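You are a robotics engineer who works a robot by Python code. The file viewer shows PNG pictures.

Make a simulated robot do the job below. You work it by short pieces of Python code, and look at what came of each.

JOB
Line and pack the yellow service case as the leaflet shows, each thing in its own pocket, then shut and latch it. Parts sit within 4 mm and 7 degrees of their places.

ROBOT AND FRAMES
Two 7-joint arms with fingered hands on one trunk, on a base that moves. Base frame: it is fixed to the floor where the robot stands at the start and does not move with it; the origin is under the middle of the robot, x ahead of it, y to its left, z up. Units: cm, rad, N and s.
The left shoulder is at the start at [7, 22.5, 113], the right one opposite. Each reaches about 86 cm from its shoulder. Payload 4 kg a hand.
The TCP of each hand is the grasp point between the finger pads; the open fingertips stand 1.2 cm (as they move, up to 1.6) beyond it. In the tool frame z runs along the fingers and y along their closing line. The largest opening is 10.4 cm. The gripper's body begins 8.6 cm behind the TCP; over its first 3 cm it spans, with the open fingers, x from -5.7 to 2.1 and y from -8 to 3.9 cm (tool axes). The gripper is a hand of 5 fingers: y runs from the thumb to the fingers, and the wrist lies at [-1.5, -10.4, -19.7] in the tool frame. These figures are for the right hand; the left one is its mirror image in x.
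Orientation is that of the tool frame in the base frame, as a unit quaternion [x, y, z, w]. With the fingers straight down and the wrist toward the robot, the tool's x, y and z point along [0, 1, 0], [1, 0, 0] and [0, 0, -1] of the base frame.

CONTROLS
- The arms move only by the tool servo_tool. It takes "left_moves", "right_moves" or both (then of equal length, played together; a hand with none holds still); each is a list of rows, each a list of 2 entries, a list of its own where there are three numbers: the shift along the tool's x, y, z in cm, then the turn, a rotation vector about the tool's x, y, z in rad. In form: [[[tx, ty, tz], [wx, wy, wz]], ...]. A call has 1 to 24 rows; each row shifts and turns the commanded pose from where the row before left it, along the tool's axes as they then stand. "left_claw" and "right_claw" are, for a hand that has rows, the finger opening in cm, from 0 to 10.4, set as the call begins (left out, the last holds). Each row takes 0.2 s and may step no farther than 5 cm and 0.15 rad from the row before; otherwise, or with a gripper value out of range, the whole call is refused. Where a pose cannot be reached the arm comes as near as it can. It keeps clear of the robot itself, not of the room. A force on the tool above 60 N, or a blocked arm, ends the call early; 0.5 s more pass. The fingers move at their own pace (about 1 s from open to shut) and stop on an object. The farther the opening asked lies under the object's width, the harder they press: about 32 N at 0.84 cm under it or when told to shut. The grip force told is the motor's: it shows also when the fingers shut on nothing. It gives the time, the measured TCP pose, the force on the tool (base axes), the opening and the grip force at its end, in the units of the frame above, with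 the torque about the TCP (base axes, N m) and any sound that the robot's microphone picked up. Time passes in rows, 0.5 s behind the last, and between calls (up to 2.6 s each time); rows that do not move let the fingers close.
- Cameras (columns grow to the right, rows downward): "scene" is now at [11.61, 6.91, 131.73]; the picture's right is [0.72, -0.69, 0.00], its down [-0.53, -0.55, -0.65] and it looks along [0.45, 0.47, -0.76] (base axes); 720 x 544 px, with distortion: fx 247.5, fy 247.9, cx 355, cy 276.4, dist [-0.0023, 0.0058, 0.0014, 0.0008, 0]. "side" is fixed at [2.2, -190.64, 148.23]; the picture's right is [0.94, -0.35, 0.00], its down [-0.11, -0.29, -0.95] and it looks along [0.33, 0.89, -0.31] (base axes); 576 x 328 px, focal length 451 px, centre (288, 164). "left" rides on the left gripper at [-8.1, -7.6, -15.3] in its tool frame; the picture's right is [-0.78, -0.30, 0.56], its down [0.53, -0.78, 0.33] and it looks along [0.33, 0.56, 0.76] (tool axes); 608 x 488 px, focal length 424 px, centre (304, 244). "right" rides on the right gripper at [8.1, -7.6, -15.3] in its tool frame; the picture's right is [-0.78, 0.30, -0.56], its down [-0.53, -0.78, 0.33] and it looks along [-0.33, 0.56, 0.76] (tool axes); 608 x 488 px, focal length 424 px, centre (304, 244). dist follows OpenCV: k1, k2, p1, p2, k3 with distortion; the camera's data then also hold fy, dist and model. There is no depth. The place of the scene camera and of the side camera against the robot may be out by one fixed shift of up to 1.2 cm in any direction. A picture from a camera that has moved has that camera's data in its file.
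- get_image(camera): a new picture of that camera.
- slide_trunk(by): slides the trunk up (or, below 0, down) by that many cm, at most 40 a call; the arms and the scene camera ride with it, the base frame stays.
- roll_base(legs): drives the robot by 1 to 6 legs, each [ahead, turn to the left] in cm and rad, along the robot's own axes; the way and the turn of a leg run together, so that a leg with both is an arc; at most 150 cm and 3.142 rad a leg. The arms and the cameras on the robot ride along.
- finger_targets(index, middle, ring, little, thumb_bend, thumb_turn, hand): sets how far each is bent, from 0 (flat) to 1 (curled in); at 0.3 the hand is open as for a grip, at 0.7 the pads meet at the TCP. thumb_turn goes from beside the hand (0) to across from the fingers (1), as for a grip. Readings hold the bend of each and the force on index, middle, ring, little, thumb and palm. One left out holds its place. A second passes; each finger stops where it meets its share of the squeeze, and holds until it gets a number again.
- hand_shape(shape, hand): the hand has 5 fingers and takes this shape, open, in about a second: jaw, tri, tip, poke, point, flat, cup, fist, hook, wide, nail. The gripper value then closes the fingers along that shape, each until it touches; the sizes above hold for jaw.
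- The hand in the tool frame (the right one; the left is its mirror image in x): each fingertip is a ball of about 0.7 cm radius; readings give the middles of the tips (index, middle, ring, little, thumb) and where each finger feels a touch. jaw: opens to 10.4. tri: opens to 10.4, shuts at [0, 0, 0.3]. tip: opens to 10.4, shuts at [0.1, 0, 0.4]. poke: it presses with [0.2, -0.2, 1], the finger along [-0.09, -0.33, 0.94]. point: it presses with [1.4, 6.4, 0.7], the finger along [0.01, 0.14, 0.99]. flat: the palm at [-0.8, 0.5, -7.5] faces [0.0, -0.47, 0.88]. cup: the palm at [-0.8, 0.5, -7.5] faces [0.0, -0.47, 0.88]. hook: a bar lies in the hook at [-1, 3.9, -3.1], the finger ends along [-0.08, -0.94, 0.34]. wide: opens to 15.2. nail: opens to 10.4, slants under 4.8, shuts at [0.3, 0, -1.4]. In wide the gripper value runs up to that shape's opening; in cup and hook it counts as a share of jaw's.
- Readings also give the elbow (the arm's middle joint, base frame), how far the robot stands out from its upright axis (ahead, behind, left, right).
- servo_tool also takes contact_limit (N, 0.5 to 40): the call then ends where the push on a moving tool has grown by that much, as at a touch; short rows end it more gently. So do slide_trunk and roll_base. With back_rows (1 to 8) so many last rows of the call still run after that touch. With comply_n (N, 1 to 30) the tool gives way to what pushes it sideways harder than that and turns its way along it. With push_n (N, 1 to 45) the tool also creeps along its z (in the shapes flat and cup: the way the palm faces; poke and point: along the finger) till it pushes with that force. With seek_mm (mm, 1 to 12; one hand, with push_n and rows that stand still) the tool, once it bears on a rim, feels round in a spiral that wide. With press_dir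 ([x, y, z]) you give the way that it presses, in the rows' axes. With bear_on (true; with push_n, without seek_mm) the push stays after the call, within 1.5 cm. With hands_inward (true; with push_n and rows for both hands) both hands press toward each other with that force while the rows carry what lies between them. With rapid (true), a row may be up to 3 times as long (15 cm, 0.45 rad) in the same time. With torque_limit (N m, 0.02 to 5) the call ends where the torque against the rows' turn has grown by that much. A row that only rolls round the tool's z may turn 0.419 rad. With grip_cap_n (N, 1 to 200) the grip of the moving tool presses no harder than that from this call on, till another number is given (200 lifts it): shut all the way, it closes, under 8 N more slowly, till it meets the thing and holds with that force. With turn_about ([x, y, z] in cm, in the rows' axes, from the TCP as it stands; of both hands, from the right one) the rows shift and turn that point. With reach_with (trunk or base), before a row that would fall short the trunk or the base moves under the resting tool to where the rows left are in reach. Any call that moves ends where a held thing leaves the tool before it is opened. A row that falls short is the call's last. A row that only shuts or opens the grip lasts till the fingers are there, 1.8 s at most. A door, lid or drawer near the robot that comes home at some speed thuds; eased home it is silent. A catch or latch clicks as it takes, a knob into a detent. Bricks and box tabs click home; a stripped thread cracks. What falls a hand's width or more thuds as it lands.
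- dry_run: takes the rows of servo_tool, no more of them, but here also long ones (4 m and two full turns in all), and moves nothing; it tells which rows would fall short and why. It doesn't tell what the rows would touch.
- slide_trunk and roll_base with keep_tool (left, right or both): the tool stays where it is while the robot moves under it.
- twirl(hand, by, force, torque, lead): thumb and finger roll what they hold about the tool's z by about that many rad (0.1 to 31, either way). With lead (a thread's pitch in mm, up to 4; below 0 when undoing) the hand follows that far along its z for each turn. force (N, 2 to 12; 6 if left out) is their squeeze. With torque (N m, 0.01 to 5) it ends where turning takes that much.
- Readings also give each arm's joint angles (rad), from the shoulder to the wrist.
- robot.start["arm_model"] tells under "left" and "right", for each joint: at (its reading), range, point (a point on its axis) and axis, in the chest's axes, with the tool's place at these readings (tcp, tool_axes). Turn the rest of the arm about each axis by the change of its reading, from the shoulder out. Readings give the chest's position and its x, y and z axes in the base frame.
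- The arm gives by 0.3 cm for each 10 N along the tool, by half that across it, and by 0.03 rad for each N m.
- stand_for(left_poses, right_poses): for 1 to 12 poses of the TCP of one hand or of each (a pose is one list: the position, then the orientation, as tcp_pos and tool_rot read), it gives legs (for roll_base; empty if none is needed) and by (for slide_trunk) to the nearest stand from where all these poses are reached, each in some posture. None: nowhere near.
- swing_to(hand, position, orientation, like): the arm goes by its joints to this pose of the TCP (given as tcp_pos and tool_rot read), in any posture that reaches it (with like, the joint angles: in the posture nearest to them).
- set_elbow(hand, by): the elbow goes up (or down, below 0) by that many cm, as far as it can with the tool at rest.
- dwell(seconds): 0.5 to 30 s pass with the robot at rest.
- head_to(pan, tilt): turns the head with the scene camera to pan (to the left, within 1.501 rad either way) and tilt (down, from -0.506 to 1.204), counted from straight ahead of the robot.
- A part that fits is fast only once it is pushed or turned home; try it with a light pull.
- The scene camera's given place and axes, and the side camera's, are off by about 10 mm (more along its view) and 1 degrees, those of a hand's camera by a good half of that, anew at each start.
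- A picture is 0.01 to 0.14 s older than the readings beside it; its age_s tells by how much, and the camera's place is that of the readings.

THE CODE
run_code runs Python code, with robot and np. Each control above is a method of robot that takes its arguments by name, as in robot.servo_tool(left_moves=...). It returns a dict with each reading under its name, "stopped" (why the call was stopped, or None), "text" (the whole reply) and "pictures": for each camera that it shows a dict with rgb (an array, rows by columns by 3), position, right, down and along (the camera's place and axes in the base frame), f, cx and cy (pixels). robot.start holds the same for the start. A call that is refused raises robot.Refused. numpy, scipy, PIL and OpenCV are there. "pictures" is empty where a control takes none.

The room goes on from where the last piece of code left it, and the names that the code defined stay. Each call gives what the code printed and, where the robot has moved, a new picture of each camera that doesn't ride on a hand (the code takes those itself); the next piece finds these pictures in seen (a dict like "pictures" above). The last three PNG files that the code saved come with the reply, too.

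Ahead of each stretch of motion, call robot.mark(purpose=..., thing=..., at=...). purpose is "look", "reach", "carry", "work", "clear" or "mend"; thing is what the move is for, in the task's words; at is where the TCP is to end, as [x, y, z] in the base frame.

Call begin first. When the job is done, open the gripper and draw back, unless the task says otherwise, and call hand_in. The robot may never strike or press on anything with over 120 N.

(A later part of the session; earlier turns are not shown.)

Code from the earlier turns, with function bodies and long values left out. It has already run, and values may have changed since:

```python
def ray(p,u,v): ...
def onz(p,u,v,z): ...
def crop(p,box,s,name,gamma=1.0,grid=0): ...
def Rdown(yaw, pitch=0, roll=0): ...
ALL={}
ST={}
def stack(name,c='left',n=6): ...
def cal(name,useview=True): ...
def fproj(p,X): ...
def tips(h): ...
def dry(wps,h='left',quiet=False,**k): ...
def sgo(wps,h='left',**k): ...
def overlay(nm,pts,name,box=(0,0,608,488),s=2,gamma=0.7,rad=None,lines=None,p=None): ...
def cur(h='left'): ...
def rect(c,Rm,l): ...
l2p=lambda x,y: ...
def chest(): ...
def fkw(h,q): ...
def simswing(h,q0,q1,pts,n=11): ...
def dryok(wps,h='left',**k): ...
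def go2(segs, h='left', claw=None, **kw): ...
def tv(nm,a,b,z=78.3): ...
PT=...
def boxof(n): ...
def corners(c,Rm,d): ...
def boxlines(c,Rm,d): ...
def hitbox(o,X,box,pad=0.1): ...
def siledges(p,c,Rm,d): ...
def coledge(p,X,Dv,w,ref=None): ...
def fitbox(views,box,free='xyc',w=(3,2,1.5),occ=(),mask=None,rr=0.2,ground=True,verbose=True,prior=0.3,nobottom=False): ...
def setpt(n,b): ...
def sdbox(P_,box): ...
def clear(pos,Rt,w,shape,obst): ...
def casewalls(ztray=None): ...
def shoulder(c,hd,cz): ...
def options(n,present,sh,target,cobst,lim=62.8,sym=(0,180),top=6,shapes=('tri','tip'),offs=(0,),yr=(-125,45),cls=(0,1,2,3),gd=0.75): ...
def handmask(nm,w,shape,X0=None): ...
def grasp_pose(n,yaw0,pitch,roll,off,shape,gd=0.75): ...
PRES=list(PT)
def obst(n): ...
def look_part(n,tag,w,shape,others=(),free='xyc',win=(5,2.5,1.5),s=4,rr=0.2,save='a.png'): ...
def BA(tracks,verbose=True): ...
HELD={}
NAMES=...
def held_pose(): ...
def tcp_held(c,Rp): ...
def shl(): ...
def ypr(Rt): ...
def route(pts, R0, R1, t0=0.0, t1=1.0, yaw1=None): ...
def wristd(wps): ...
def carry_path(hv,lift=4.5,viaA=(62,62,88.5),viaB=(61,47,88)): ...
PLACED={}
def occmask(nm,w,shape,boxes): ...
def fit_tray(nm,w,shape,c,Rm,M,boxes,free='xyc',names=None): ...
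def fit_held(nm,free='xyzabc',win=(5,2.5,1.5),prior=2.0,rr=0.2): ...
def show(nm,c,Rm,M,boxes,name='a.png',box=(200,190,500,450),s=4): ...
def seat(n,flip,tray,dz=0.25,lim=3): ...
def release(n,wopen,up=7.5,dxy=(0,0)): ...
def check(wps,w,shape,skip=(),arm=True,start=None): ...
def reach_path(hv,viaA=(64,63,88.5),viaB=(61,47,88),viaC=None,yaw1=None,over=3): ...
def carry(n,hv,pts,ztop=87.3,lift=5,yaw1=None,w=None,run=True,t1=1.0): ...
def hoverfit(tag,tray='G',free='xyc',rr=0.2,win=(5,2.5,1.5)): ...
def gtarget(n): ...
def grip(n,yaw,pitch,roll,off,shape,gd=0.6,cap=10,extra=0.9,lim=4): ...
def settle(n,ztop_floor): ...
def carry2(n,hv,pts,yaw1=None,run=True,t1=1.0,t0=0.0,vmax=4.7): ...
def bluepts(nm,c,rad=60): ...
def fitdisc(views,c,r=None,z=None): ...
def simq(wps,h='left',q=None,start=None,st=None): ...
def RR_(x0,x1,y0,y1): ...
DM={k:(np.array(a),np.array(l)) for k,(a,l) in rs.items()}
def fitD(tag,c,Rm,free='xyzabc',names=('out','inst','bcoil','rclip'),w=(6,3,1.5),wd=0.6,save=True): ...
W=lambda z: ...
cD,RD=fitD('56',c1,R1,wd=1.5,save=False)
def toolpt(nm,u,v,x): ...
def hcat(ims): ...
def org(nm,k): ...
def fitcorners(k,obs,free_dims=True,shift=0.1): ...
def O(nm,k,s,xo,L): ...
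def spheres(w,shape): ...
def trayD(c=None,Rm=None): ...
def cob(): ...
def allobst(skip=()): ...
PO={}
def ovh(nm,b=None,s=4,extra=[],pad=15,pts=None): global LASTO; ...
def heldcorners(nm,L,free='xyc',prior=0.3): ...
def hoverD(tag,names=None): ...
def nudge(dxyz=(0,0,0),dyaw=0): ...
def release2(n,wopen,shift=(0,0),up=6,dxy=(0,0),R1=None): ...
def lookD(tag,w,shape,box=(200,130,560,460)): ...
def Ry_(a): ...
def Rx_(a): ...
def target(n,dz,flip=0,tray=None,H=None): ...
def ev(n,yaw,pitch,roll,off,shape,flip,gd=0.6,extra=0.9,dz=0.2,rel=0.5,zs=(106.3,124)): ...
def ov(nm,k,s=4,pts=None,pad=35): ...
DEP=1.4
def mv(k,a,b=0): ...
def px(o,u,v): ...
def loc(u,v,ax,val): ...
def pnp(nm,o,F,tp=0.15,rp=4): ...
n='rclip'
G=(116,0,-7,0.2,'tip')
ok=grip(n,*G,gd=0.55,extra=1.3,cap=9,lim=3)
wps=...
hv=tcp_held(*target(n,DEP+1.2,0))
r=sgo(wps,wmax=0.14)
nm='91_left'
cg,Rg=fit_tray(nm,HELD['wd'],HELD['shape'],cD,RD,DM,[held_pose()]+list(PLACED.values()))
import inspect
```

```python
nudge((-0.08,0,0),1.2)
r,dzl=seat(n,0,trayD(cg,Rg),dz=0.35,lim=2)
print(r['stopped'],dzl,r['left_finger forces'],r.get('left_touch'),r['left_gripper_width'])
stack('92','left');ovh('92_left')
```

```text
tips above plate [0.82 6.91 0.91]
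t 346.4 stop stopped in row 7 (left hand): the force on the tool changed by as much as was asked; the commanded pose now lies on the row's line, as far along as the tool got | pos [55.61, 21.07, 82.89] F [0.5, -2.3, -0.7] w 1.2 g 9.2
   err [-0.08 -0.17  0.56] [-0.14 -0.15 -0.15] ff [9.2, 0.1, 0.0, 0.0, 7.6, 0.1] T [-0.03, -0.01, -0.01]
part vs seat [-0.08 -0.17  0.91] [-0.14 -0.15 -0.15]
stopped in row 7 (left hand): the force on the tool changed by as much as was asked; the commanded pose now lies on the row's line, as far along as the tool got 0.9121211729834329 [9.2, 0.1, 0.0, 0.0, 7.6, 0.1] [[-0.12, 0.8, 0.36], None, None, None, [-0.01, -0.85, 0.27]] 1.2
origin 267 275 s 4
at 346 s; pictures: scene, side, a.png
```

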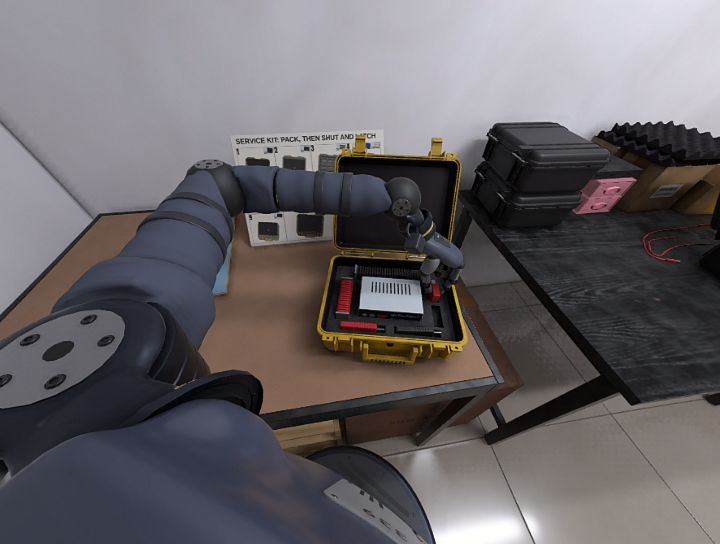

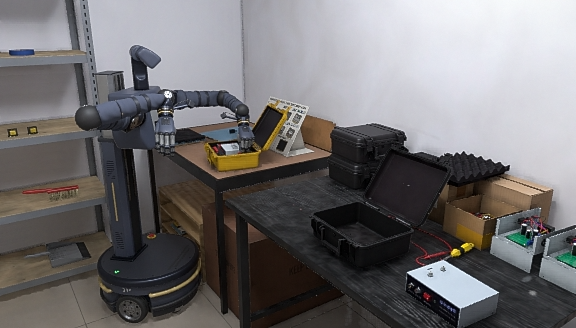

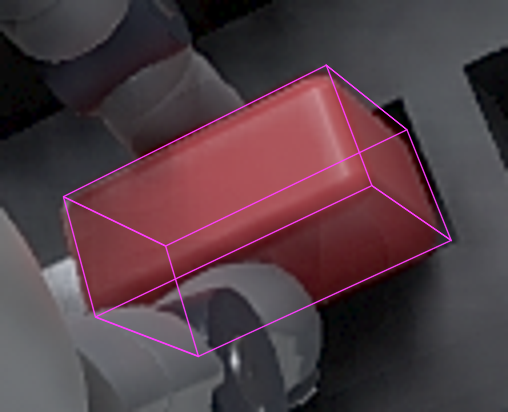

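```python
crop(ALL['92_left'],(0,0,608,488),2,'a.png',0.7)
cg2,Rg2=fit_tray('92_left',1.2,'tip',cD,RD,DM,list(PLACED.values())+[held_pose()])
print(cg2,ypr(Rg2),cg)
print(tips('left'))
for k,v in PLACED.items(): print(k,v[0],ypr(v[1]),v[2])
```

```text
tray shift [-0.15  0.07  0.  ] yaw 0.36
[52.9  31.13 81.16] [ 90.05  -0.   179.95] [52.97 31.02 81.16]
[[55.54 19.74 82.55]
 [57.16 21.27 88.64]
 [58.95 21.5  89.2 ]
 [60.24 21.71 89.56]
 [55.61 22.41 82.67]]
rcoil [52.67 40.95 81.41] [ 89.69  -0.   179.95] [9.75 2.66 3.6 ]
bcoil [60.22 31.02 81.45] [ 179.69   -0.05 -180.  ] [16.72  2.66  3.68]
inst [53.05 31.01 81.8 ] [ -0.31   0.05 180.  ] [12.77  8.78  4.47]
rprobe [46.   37.33 81.01] [ -0.31   0.05 180.  ] [7.15 1.15 2.52]
bprobe [45.94 26.43 81.01] [ -0.31   0.05 180.  ] [7.15 1.15 2.52]
at 346 s; pictures: a.png
```

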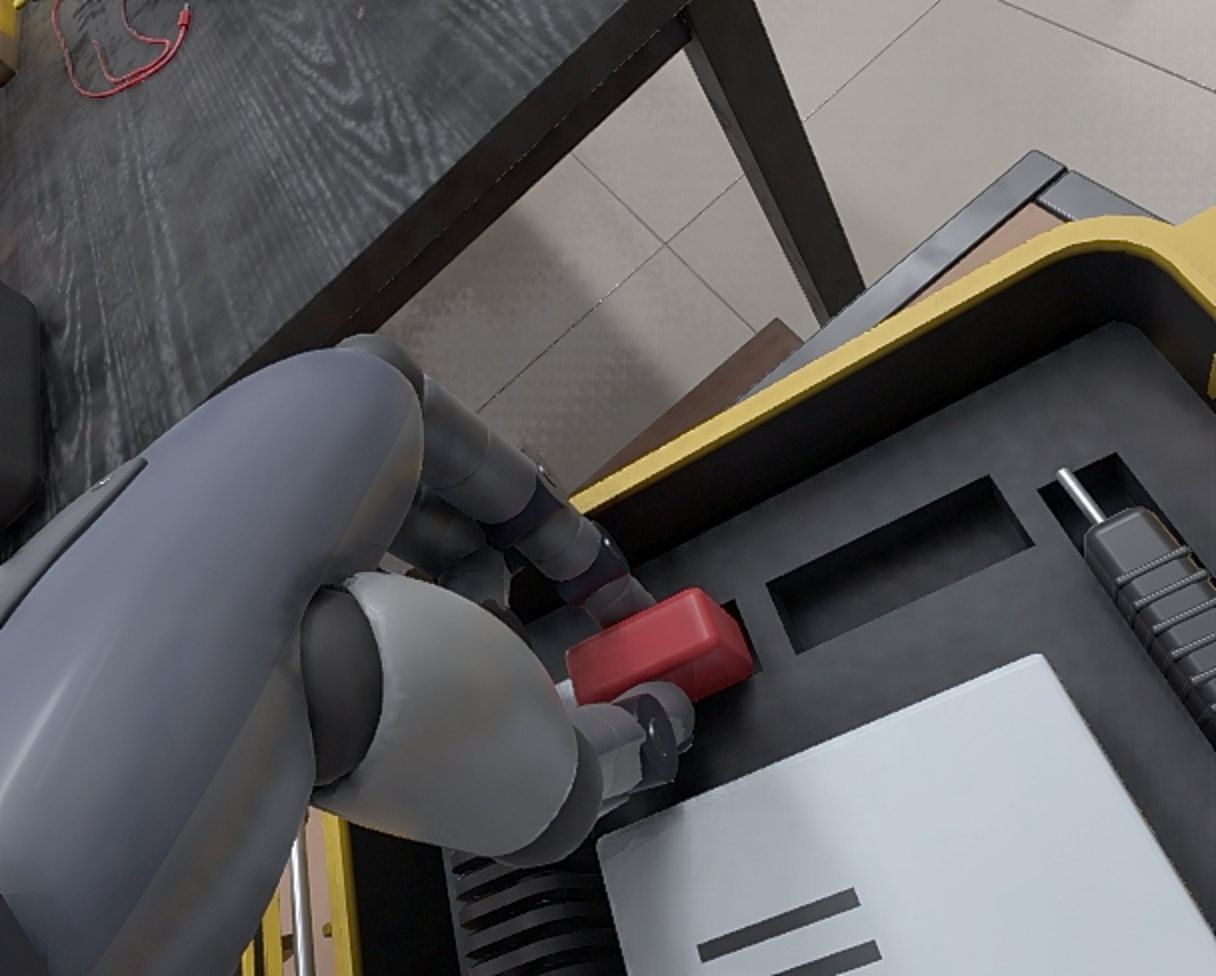

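```python
show('92_left',cg2,Rg2,DM,[held_pose()],box=(260,260,420,380),s=7)
print(held_pose()[0],cur('left')[0])
```

```text
[55.38 20.91 81.94] [55.69 21.   82.9 ]
at 346 s; pictures: a.png
```

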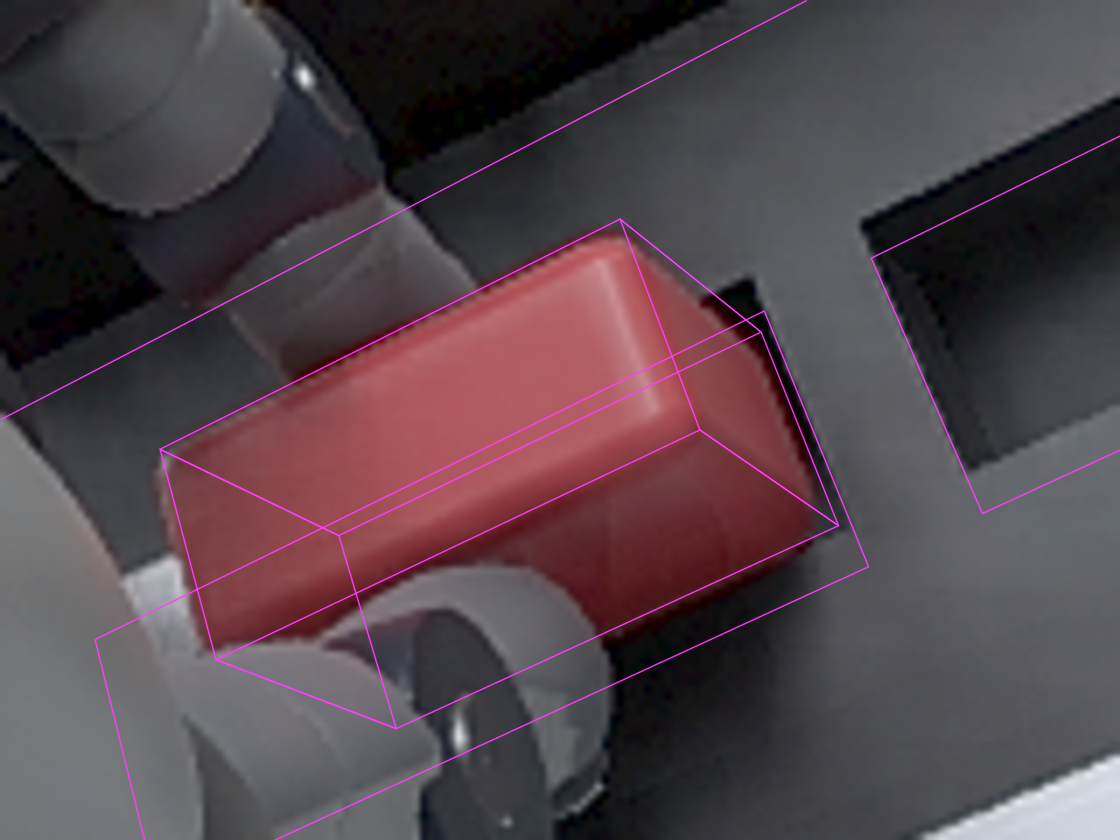

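```python
p,Rt=cur('left')
robot.mark(purpose="carry",thing=NAMES[n],at=(p+[0,-0.12,-0.55]).tolist())
r=go2([([(p+[0,-0.12,-0.2],Rt)],0.2,0.1),([(p+[0,-0.12,-0.55],Rt)],0.2,0.1)],contact_limit=3)
print(r['stopped'],r['left_finger forces'],r.get('left_touch'),held_pose()[0])
```

```text
t 347.5 stop None | pos [55.92, 21.06, 82.51] F [0.8, 0.0, -0.7] w 1.19 g 9.4
   err [0.07 0.12 0.06] [ 0.03 -0.03  0.06] ff [8.6, 0.0, 0.0, 0.0, 8.1, 0.0] T [0.0, 0.0, -0.01]
None [8.6, 0.0, 0.0, 0.0, 8.1, 0.0] [[-0.11, 0.7, 0.42], None, None, None, [-0.03, -0.86, 0.33]] [55.44 20.91 81.45]
at 348 s; pictures: scene, side
```

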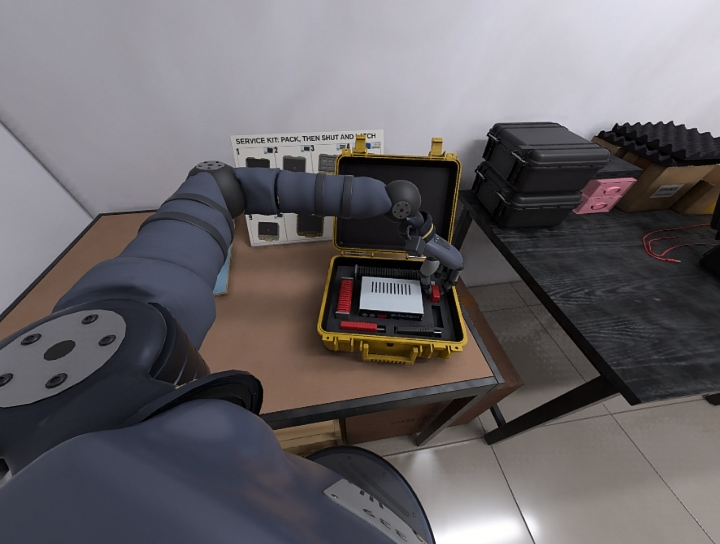

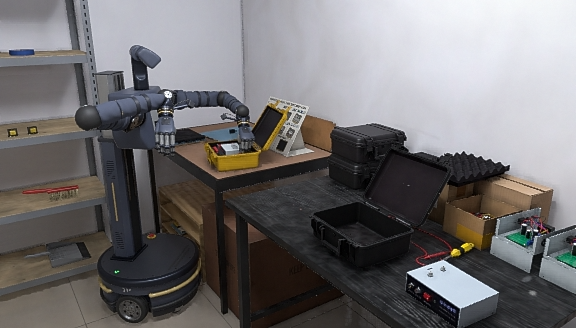

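```python
r=release2(n,1.9,up=7,dxy=(1.0,1.5))
stack('93','left');crop(ALL['93_left'],(200,130,608,488),3,'a.png',0.7)
```

```text
t 350.0 stop None | pos [56.77, 22.45, 89.48] F [0.1, -0.7, -0.6] w 1.9 g 0.1
[]
at 350 s; pictures: scene, side, a.png
```

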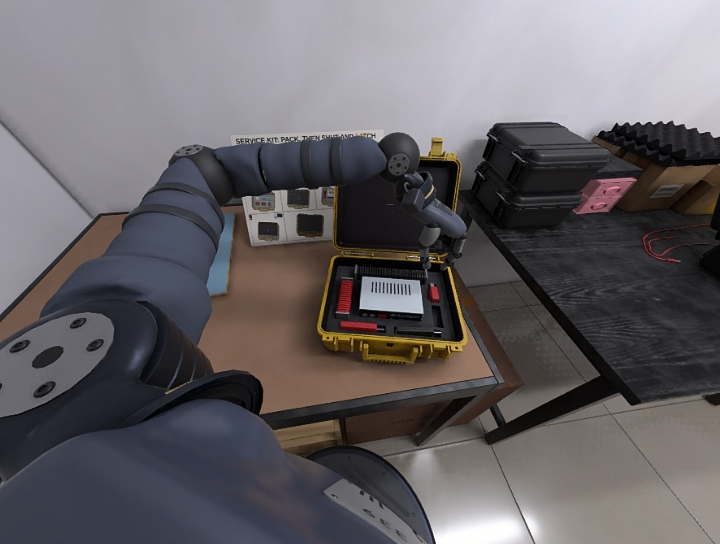

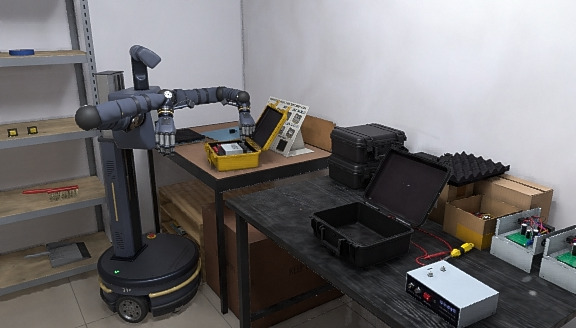

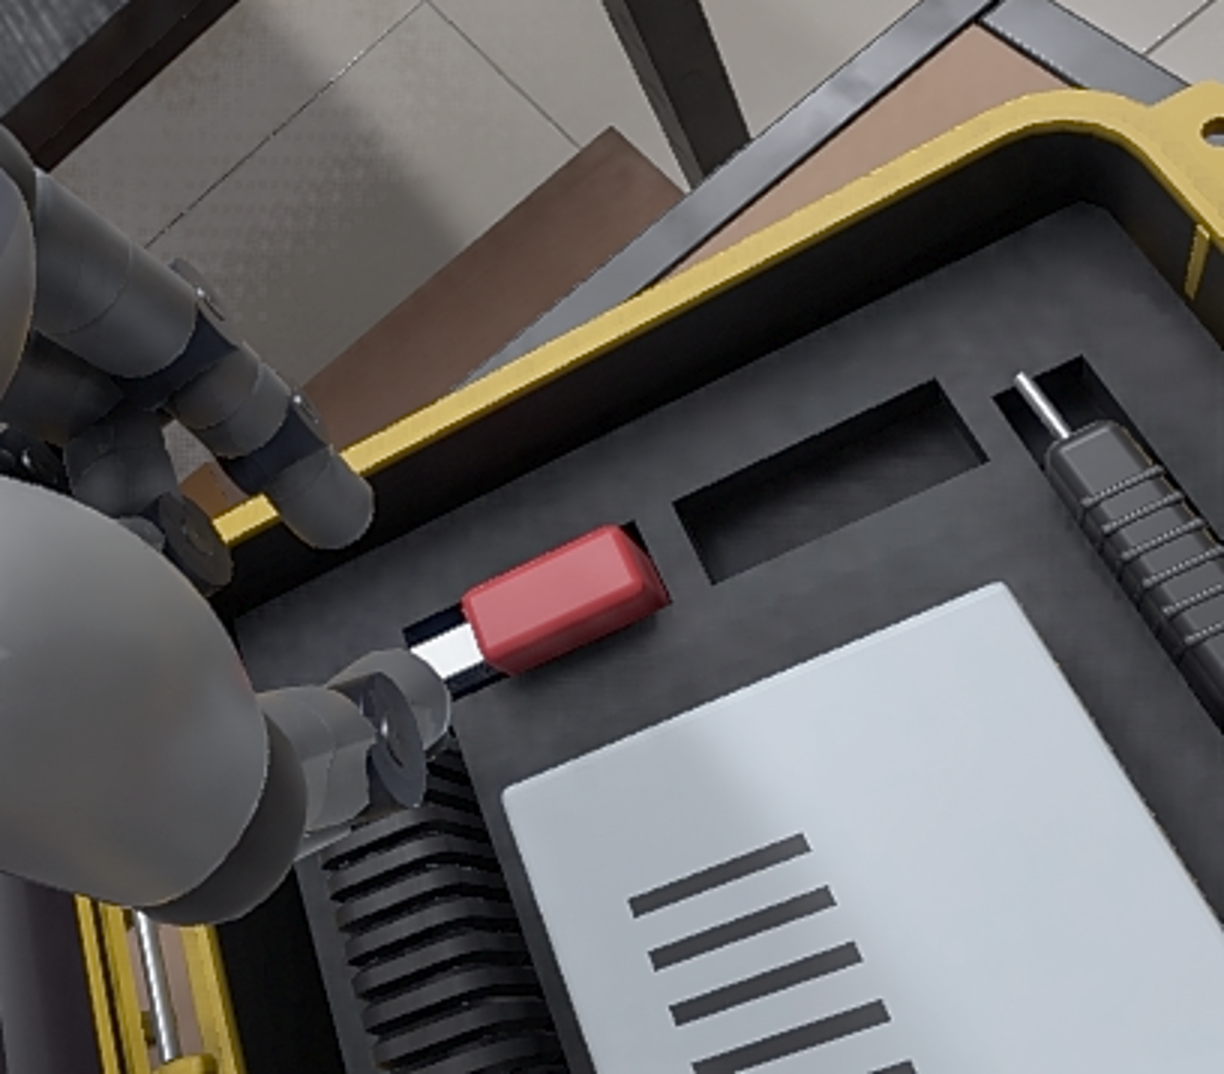

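```python
print([k for k in ALL if k.endswith('_left')][-22:])
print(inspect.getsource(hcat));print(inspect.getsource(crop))
print(PT['bprobe'] if 'bprobe' in PT else None,PO,DM)
tip0=np.array([45.94,21.4,81.1])
ims=[]
from PIL import Image
for k in [k for k in ALL if k.endswith('_left')][-14:]:
    u=fproj(k,tip0[None])[0]
    print(k,u,ALL[k]['position'])
```

```text
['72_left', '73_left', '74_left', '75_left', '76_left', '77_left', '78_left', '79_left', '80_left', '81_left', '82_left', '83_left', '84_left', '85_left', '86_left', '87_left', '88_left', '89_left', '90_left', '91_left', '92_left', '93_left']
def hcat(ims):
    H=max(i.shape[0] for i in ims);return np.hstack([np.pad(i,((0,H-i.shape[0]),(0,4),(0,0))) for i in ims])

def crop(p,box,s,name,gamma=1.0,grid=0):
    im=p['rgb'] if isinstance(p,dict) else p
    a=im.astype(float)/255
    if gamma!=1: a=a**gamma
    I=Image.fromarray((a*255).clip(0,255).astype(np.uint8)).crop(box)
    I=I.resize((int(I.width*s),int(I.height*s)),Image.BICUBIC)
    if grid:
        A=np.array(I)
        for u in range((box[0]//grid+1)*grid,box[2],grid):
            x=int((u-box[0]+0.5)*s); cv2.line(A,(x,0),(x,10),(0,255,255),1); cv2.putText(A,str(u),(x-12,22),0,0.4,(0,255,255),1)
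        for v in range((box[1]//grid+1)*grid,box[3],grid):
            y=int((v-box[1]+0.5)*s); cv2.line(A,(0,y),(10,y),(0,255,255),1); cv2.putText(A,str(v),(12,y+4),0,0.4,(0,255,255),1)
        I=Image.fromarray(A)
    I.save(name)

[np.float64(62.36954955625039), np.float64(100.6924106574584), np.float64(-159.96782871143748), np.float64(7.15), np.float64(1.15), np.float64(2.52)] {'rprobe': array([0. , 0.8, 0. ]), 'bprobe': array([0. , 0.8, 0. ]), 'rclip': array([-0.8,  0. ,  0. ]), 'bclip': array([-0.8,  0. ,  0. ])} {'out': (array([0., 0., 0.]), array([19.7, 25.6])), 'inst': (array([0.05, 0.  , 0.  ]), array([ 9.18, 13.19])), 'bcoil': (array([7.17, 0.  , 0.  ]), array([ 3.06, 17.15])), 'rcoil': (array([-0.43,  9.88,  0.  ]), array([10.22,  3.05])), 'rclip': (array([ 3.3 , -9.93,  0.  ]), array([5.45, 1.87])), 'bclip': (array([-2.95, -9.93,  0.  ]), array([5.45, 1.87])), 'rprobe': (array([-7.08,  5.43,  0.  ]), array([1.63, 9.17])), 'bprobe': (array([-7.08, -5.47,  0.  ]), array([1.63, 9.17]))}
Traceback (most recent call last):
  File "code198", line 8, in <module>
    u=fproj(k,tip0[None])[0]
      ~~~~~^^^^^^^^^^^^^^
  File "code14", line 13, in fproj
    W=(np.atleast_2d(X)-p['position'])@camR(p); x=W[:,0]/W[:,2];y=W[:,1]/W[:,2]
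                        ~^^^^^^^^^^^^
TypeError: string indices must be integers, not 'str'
at 350 s; pictures: none, as the robot has not moved
```

```python
ims=[]
for k in [k for k in ALL if k.endswith('_left')][-14:]:
    u=fproj(ALL[k],tip0[None])[0]
    print(k,u,ALL[k]['position'])
    if 30<u[0]<600 and 30<u[1]<470:
        b=(int(u[0])-30,int(u[1])-30,int(u[0])+30,int(u[1])+45)
        crop(ALL[k],b,6,'t.png',0.6,grid=10);ims.append(np.array(Image.open('t.png')));print('   box',b)
Image.fromarray(hcat(ims[:4])).save('a.png')
if len(ims)>4: Image.fromarray(hcat(ims[4:])).save('b.png')
```

```text
80_left [270.33 147.22] [ 38.76  46.1  100.26]
   box (240, 117, 300, 192)
81_left [248.58 127.9 ] [38.49 45.8  97.95]
   box (218, 97, 278, 172)
82_left [305.62 146.16] [ 40.14  47.71 103.94]
   box (275, 116, 335, 191)
83_left [ 340.84 -617.2 ] [ 46.12 103.37  94.12]
84_left [ 308.4 -727.7] [ 46.28 102.98  90.44]
85_left [ 344.06 -648.2 ] [ 46.19 103.02  94.58]
86_left [393.87 299.74] [38.94 10.98 96.5 ]
   box (363, 269, 423, 344)
87_left [360.31 289.85] [38.79 11.36 94.39]
   box (330, 259, 390, 334)
88_left [462.57 325.24] [ 40.9   13.91 101.97]
   box (432, 295, 492, 370)
89_left [-1880.04  7121.44] [68.03 72.17 97.88]
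90_left [-16506.45  50446.05] [67.25 72.42 94.34]
91_left [524.94 256.76] [ 49.4   28.54 100.84]
   box (494, 226, 554, 301)
92_left [526.94 241.61] [49.24 28.46 99.04]
   box (496, 211, 556, 286)
93_left [535.7 258.9] [ 50.3   29.96 105.66]
   box (505, 228, 565, 303)
at 350 s; pictures: t.png, a.png, b.png
```

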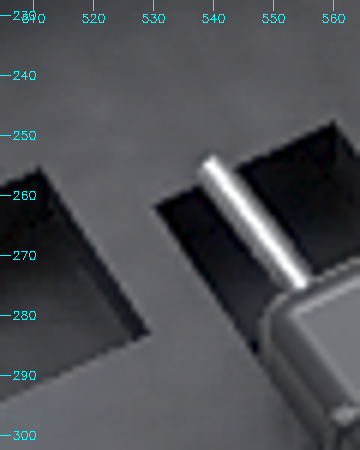

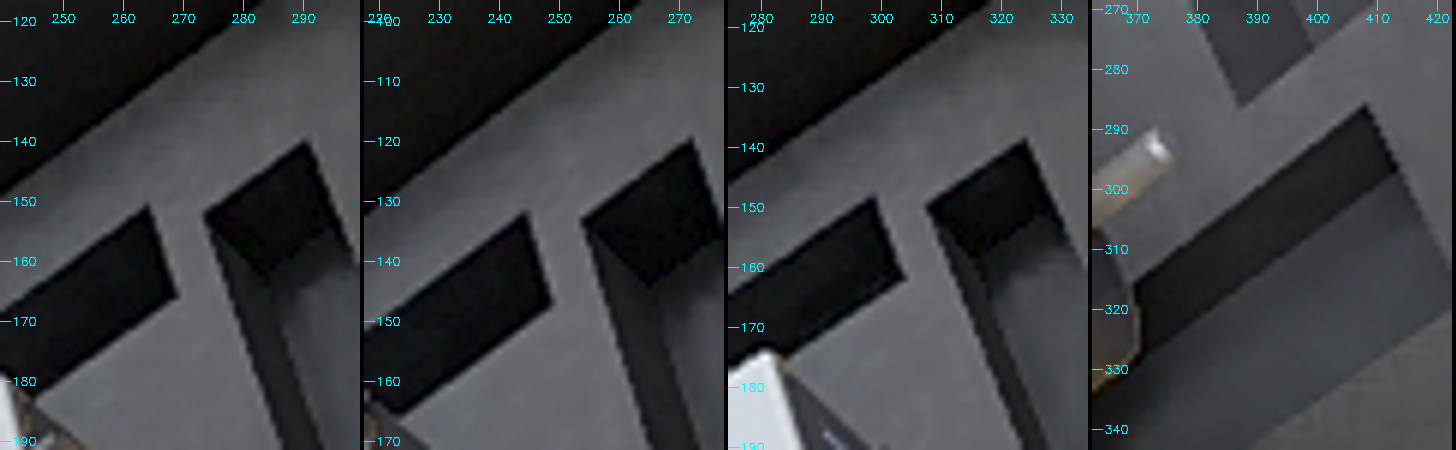

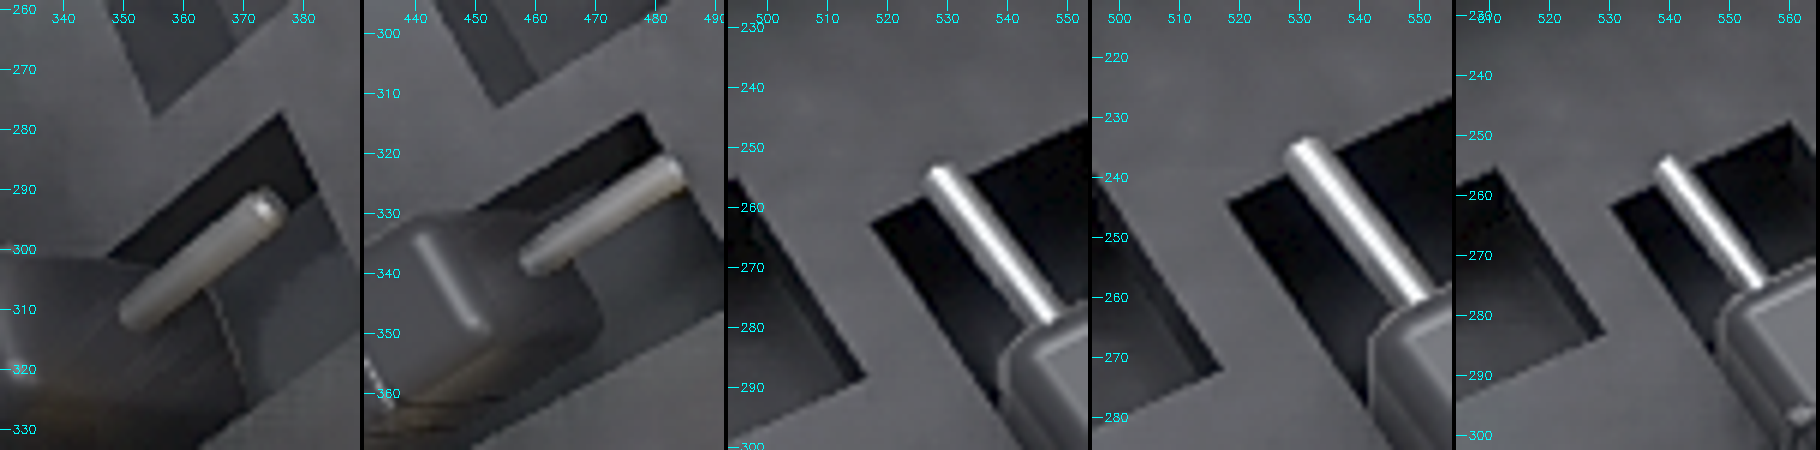

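```python
obs={'88_left':((482,323),(477.7,313.3)),'91_left':((528.6,254.8),(517.2,262.8)),'92_left':((530.6,235.6),(517.8,244)),'93_left':((539.7,255.0),(530.3,262))}
A=[];B=[]
for k,(t,c) in obs.items():
    p=cal(k);C=onz(p,*c,81.16);o,d=ray(p,*t);o=o-C
    P=np.eye(3)-np.outer(d,d);A.append(P);B.append(P@o);print(k,C,onz(p,*t,81.16)-C)
X=np.linalg.lstsq(np.vstack(A),np.hstack(B),rcond=None)[0];print('tip rel corner',X)
obs={'88_left':((459,338),(477.7,313.3)),'91_left':((547.3,279),(517.2,262.8)),'92_left':((550,261),(517.8,244)),'93_left':((555.2,276),(530.3,262))}
A=[];B=[]
for k,(t,c) in obs.items():
    p=cal(k);C=onz(p,*c,81.16);o,d=ray(p,*t);o=o-C
    P=np.eye(3)-np.outer(d,d);A.append(P);B.append(P@o)
X=np.linalg.lstsq(np.vstack(A),np.hstack(B),rcond=None)[0];print('root rel corner',X)
show('93_left',cD,RD,DM,[PLACED['bprobe']],box=(500,220,608,400),s=5)
crop(ALL['88_left'],(250,280,520,470),4,'b.png',0.6)
```

```text
88_left [46.58 20.82 81.16] [-0.5   0.07  0.  ]
91_left [46.7  20.98 81.16] [-0.59 -0.11  0.  ]
92_left [46.61 20.81 81.16] [-0.6  -0.09  0.  ]
93_left [46.64 20.89 81.16] [-0.61 -0.13  0.  ]
tip rel corner [-0.55 -0.01  0.25]
root rel corner [-0.59  1.35  0.3 ]
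at 350 s; pictures: a.png, b.png
```

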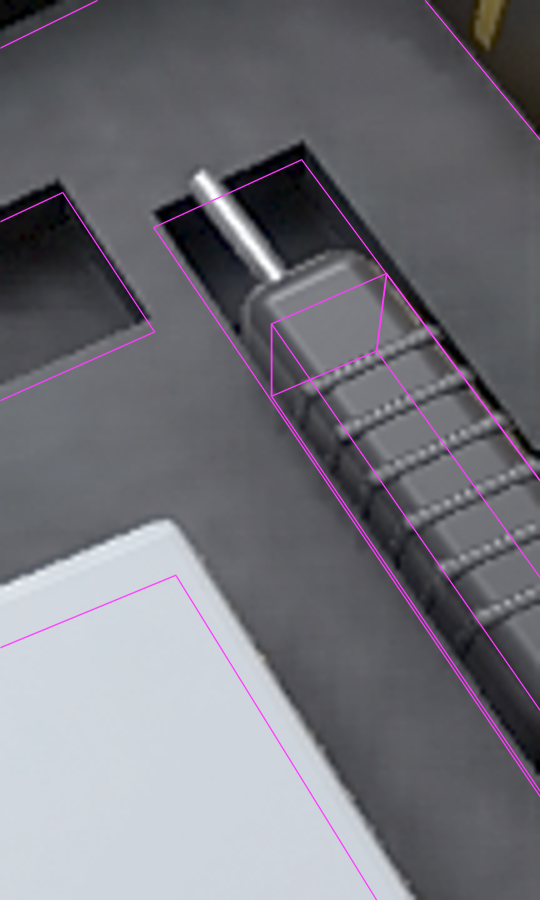

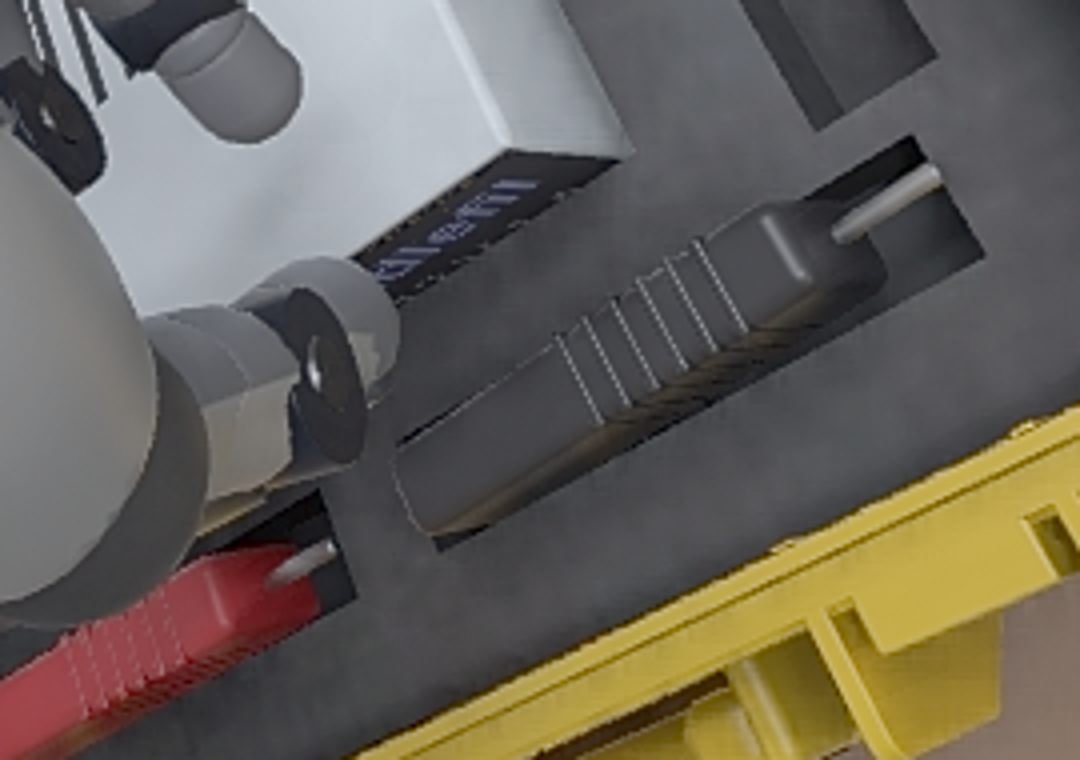

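```python
n='bclip';G=(-77,0,6,0.2,'tip')
g,Rt,wd=grasp_pose(n,*G,0.55);print(g,ypr(Rt),wd)
p,R0=cur('left');print(p,ypr(R0))
wps=[((58.5,40,90.5),Rdown(-85,0,-3)),((60,58,89),Rdown(-81,0,2)),((64,80,85),Rt),(g+[0,0,3.5],Rt)]
wps=[(np.array(a,float),b) for a,b in wps]
print(check(wps,2.8,'tip'));print(dry(wps))
```

```text
[67.17 90.49 78.27] [-76.85  -0.     6.  ] 1.46
[56.76 22.5  89.52] [-88.57  -0.05  -6.78]
wrist (np.float64(35.8), np.float64(61.2), 16) | nearest [(2.53, 'bclip', '100%'), (4.41, 'p_inst', '0%'), (4.94, 'lid', '34%'), (5.28, 'table', '100%'), (5.38, 'wL', '37%')]
None
16 rows: every row is in reach
True
at 350 s; pictures: scene, side
```

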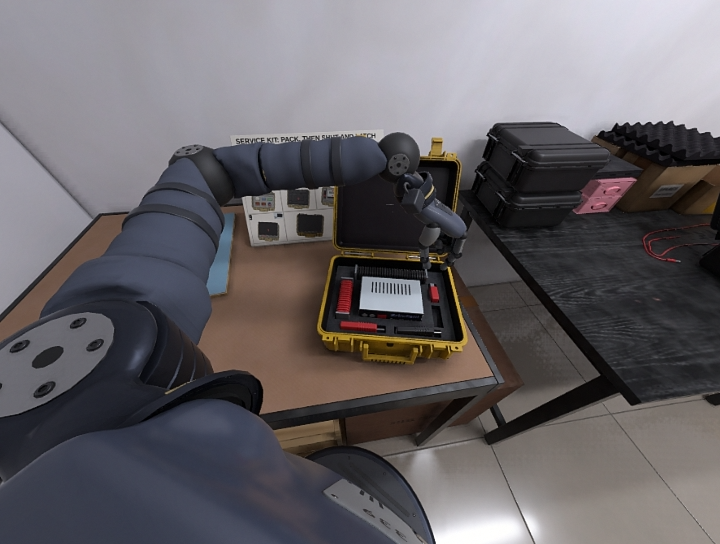

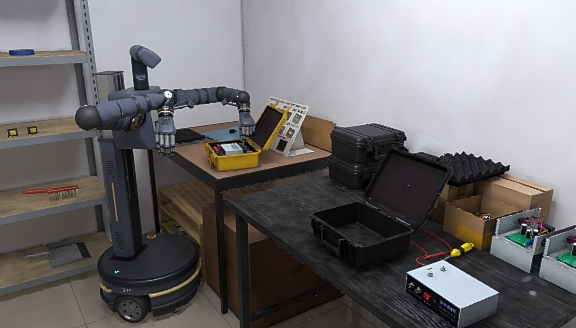

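```python
robot.mark(purpose="reach",thing=NAMES[n],at=(g+[0,0,3.5]).tolist())
r=sgo(wps,claw=wd+1.3)
look_part(n,'94',wd+1.3,'tip',save='b.png');ovh('94_left',boxof(n))
```

```text
t 353.6 stop None | pos [66.8, 90.54, 81.82] F [0.5, -0.9, 0.4] w 2.67 g 0.1
   err [-0.33 -0.02  0.05] [0.13 0.06 0.23] q [ 1.65  1.75 -1.82  0.76  2.33 -1.53 -1.9 ] elb [37.22, 85.03, 105.27] chest z 106.12
  c [67.24 90.4  77.19] ypr [14.03  0.    0.  ] d [3.42 1.46 2.54] n 18 med 0.16
bclip moved by [ 0.23 -0.05  0.88]
origin 307 293 s 4
at 354 s; pictures: scene, side, b.png, a.png
```

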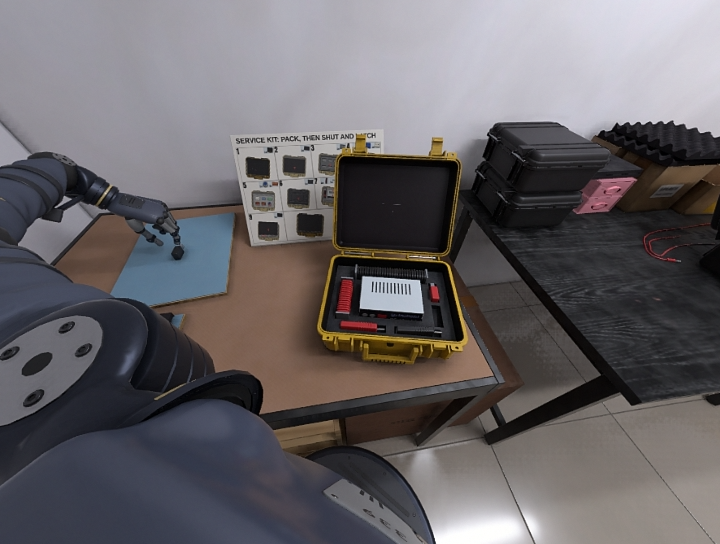

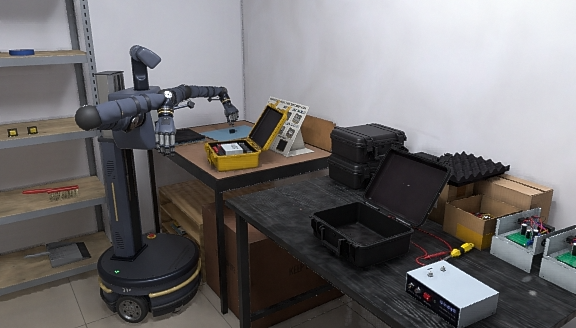

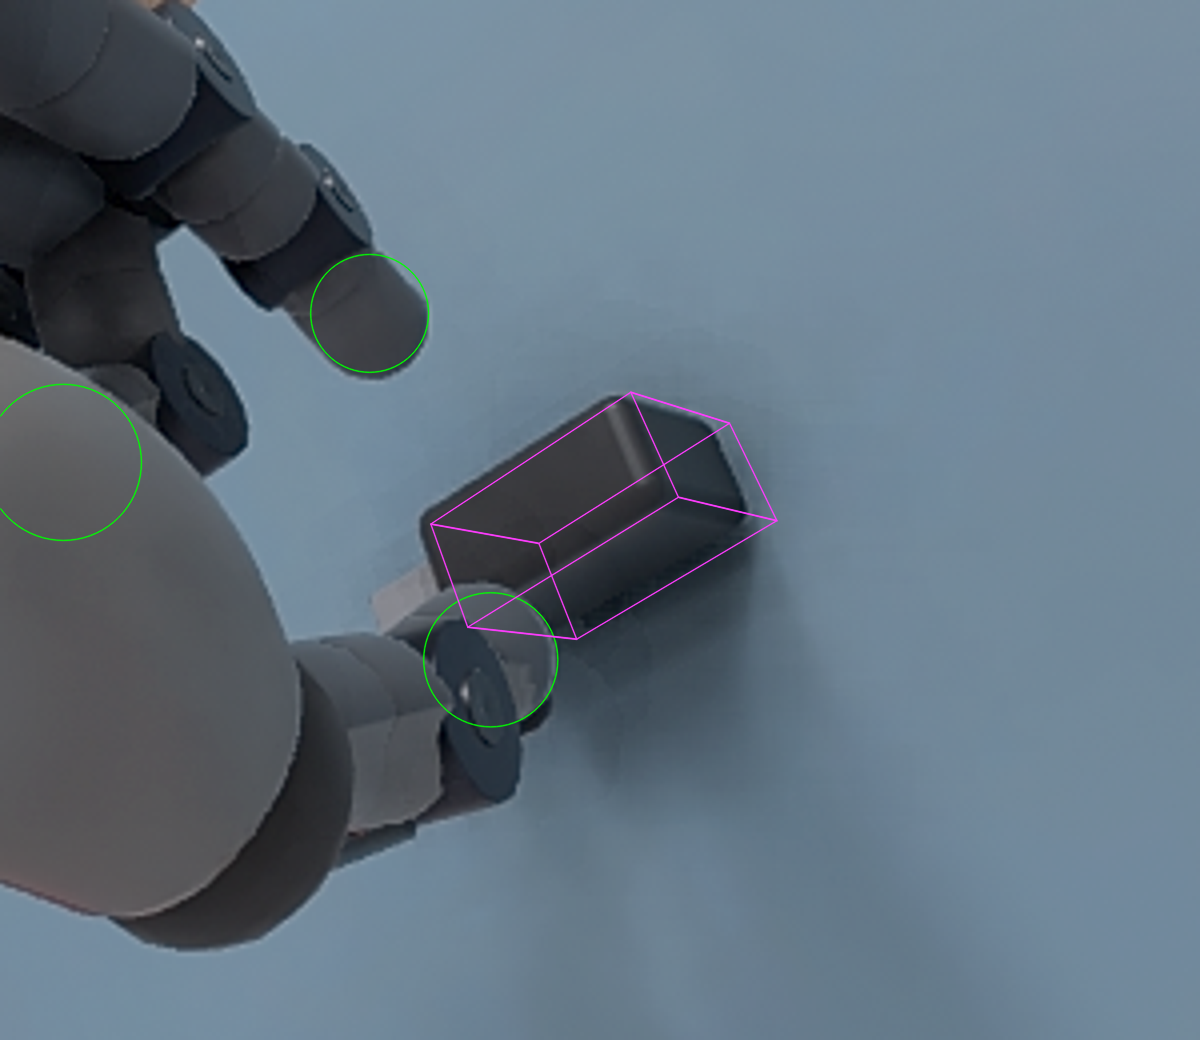

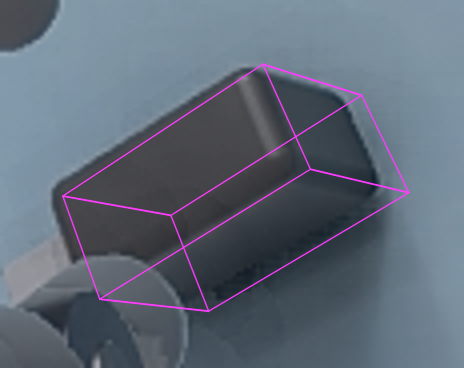

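```python
mv(n,0.18,-0.05);ovh('94_left',boxof(n))
G=(PT[n][2]-90,0,6,0.2,'tip')
ok=grip(n,*G,gd=0.55,extra=1.3,cap=9,lim=3);print(ok)
```

```text
origin 304 294 s 4
Traceback (most recent call last):
  File "code203", line 3, in <module>
    ok=grip(n,*G,gd=0.55,extra=1.3,cap=9,lim=3);print(ok)
  File "code87", line 4, in grip
    print('clearance',clear(g,Rt,wd+extra,shape,obst(n)))
                      ~~~~~^^^^^^^^^^^^^^^^^^^^^^^^^^^^^
  File "code58", line 19, in clear
    ds={n:(sdbox(P_,b)-S_[:,3]).min() for n,b in obst.items()};n=min(ds,key=ds.get);return ds[n],n
                                                                 ~~~^^^^^^^^^^^^^^^
ValueError: min() iterable argument is empty
at 354 s; pictures: a.png
```

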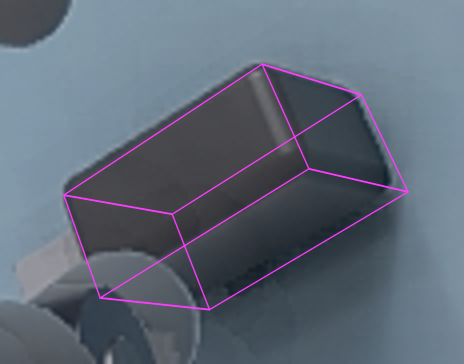

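```python
_clear0=clear
def clear(g,Rt,w,shape,ob): return _clear0(g,Rt,w,shape,ob) if ob else (99,None)
mv(n,0.04,-0.05)
ok=grip(n,*G,gd=0.55,extra=1.3,cap=9,lim=3);print(ok)
if ok:
    PRES.remove(n)
    hv=tcp_held(*target(n,DEP+1.2,0));print(hv[0],ypr(hv[1]))
    p,R0=cur('left')
    wps=[(p+[0,0,3],R0),(np.array([63,78,87.]),R0),(np.array([58,56,90.]),Rdown(-82,0,3)),(np.array([52.5,33,90.]),hv[1]),(hv[0]+[0,0.5,3.5],hv[1]),hv]
    check(wps,1.3,'tip');print(dry(wps))
```

```text
clearance (99, None)
t 355.5 stop None | pos [67.75, 90.53, 78.24] F [-0.7, -0.2, 0.6] w 2.67 g 0.0
   err [-0.25  0.03 -0.01] [ 0.25  0.12 -0.16] ff [0.0, 0.0, 0.0, 0.0, 0.0, 0.1] T [-0.01, -0.02, 0.03]
t 356.6 stop None | pos [67.77, 90.52, 78.25] F [-0.8, 0.0, 1.1] w 1.13 g 8.6
  ff [7.0, 0.0, 0.0, 0.1, 7.0, 0.1] tips [[-0.09, 1.12, 0.39], [0.89, -0.47, -4.98], [0.01, -1.56, 0.31]] [[-0.08, 0.55, 0.36], None, None, None, [0.02, -0.95, 0.34]]
True
[49.19 20.98 84.7 ] [-90.5   -0.27   6.03]
wrist (np.float64(29.7), np.float64(61.5), 22) | nearest [(0.52, 'table', '0%'), (1.2, 'tray', '100%'), (1.36, 'wR', '100%'), (1.4, 'p_inst', '100%'), (1.42, 'p_bprobe', '100%')]
22 rows: every row is in reach
True
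at 357 s; pictures: scene, side
```

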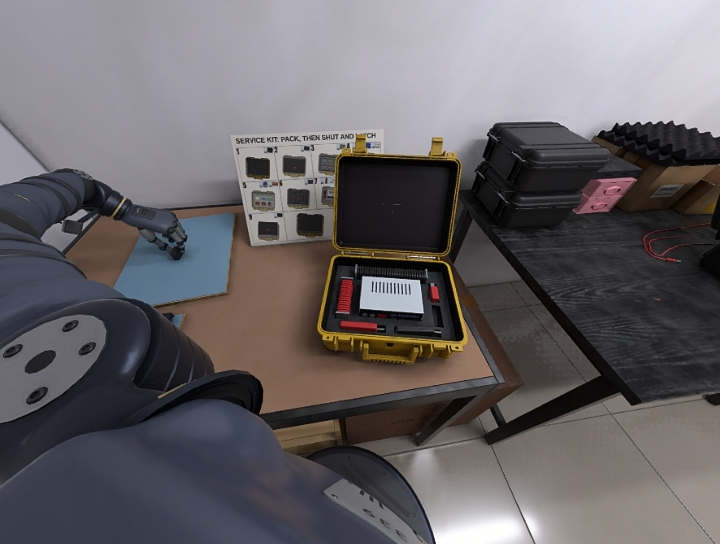

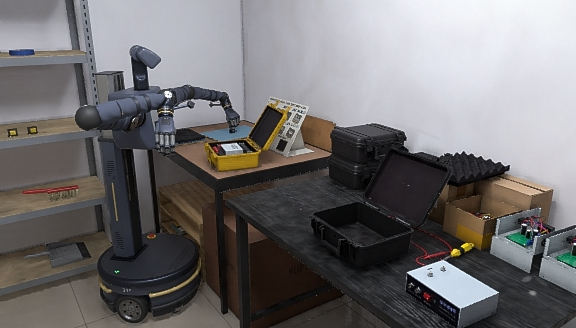

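```python
robot.mark(purpose="carry",thing=NAMES[n],at=hv[0].tolist())
r=sgo(wps)
print(r['left_finger forces'],r.get('left_touch'))
stack('95','left');ovh('95_left')
cg,Rg=fit_tray('95_left',1.2,'tip',cD,RD,DM,list(PLACED.values())+[held_pose()])
overlay('95_left',None,'b.png',box=(200,130,608,488),s=3,lines=[])
show('95_left',cg,Rg,DM,[held_pose()],box=(250,200,560,488),s=4)
```

```text
t 361.5 stop None | pos [49.72, 20.88, 84.89] F [-0.5, 0.2, 0.9] w 0.97 g 8.5
   err [ 0.52 -0.12  0.19] [-0.49  0.02  0.38] q [ 1.5   0.8  -1.55  2.15  1.2  -0.99  0.36] elb [56.87, 61.62, 104.65] chest z 106.35
[8.6, 0.0, 0.1, 0.0, 8.6, 0.0] [[-0.12, 0.72, 0.42], None, None, None, [0.03, -0.88, 0.34]]
origin 267 283 s 4
tray shift [-0.11 -0.15  0.  ] yaw 0.37
at 361 s; pictures: scene, side, b.png, a.png
```

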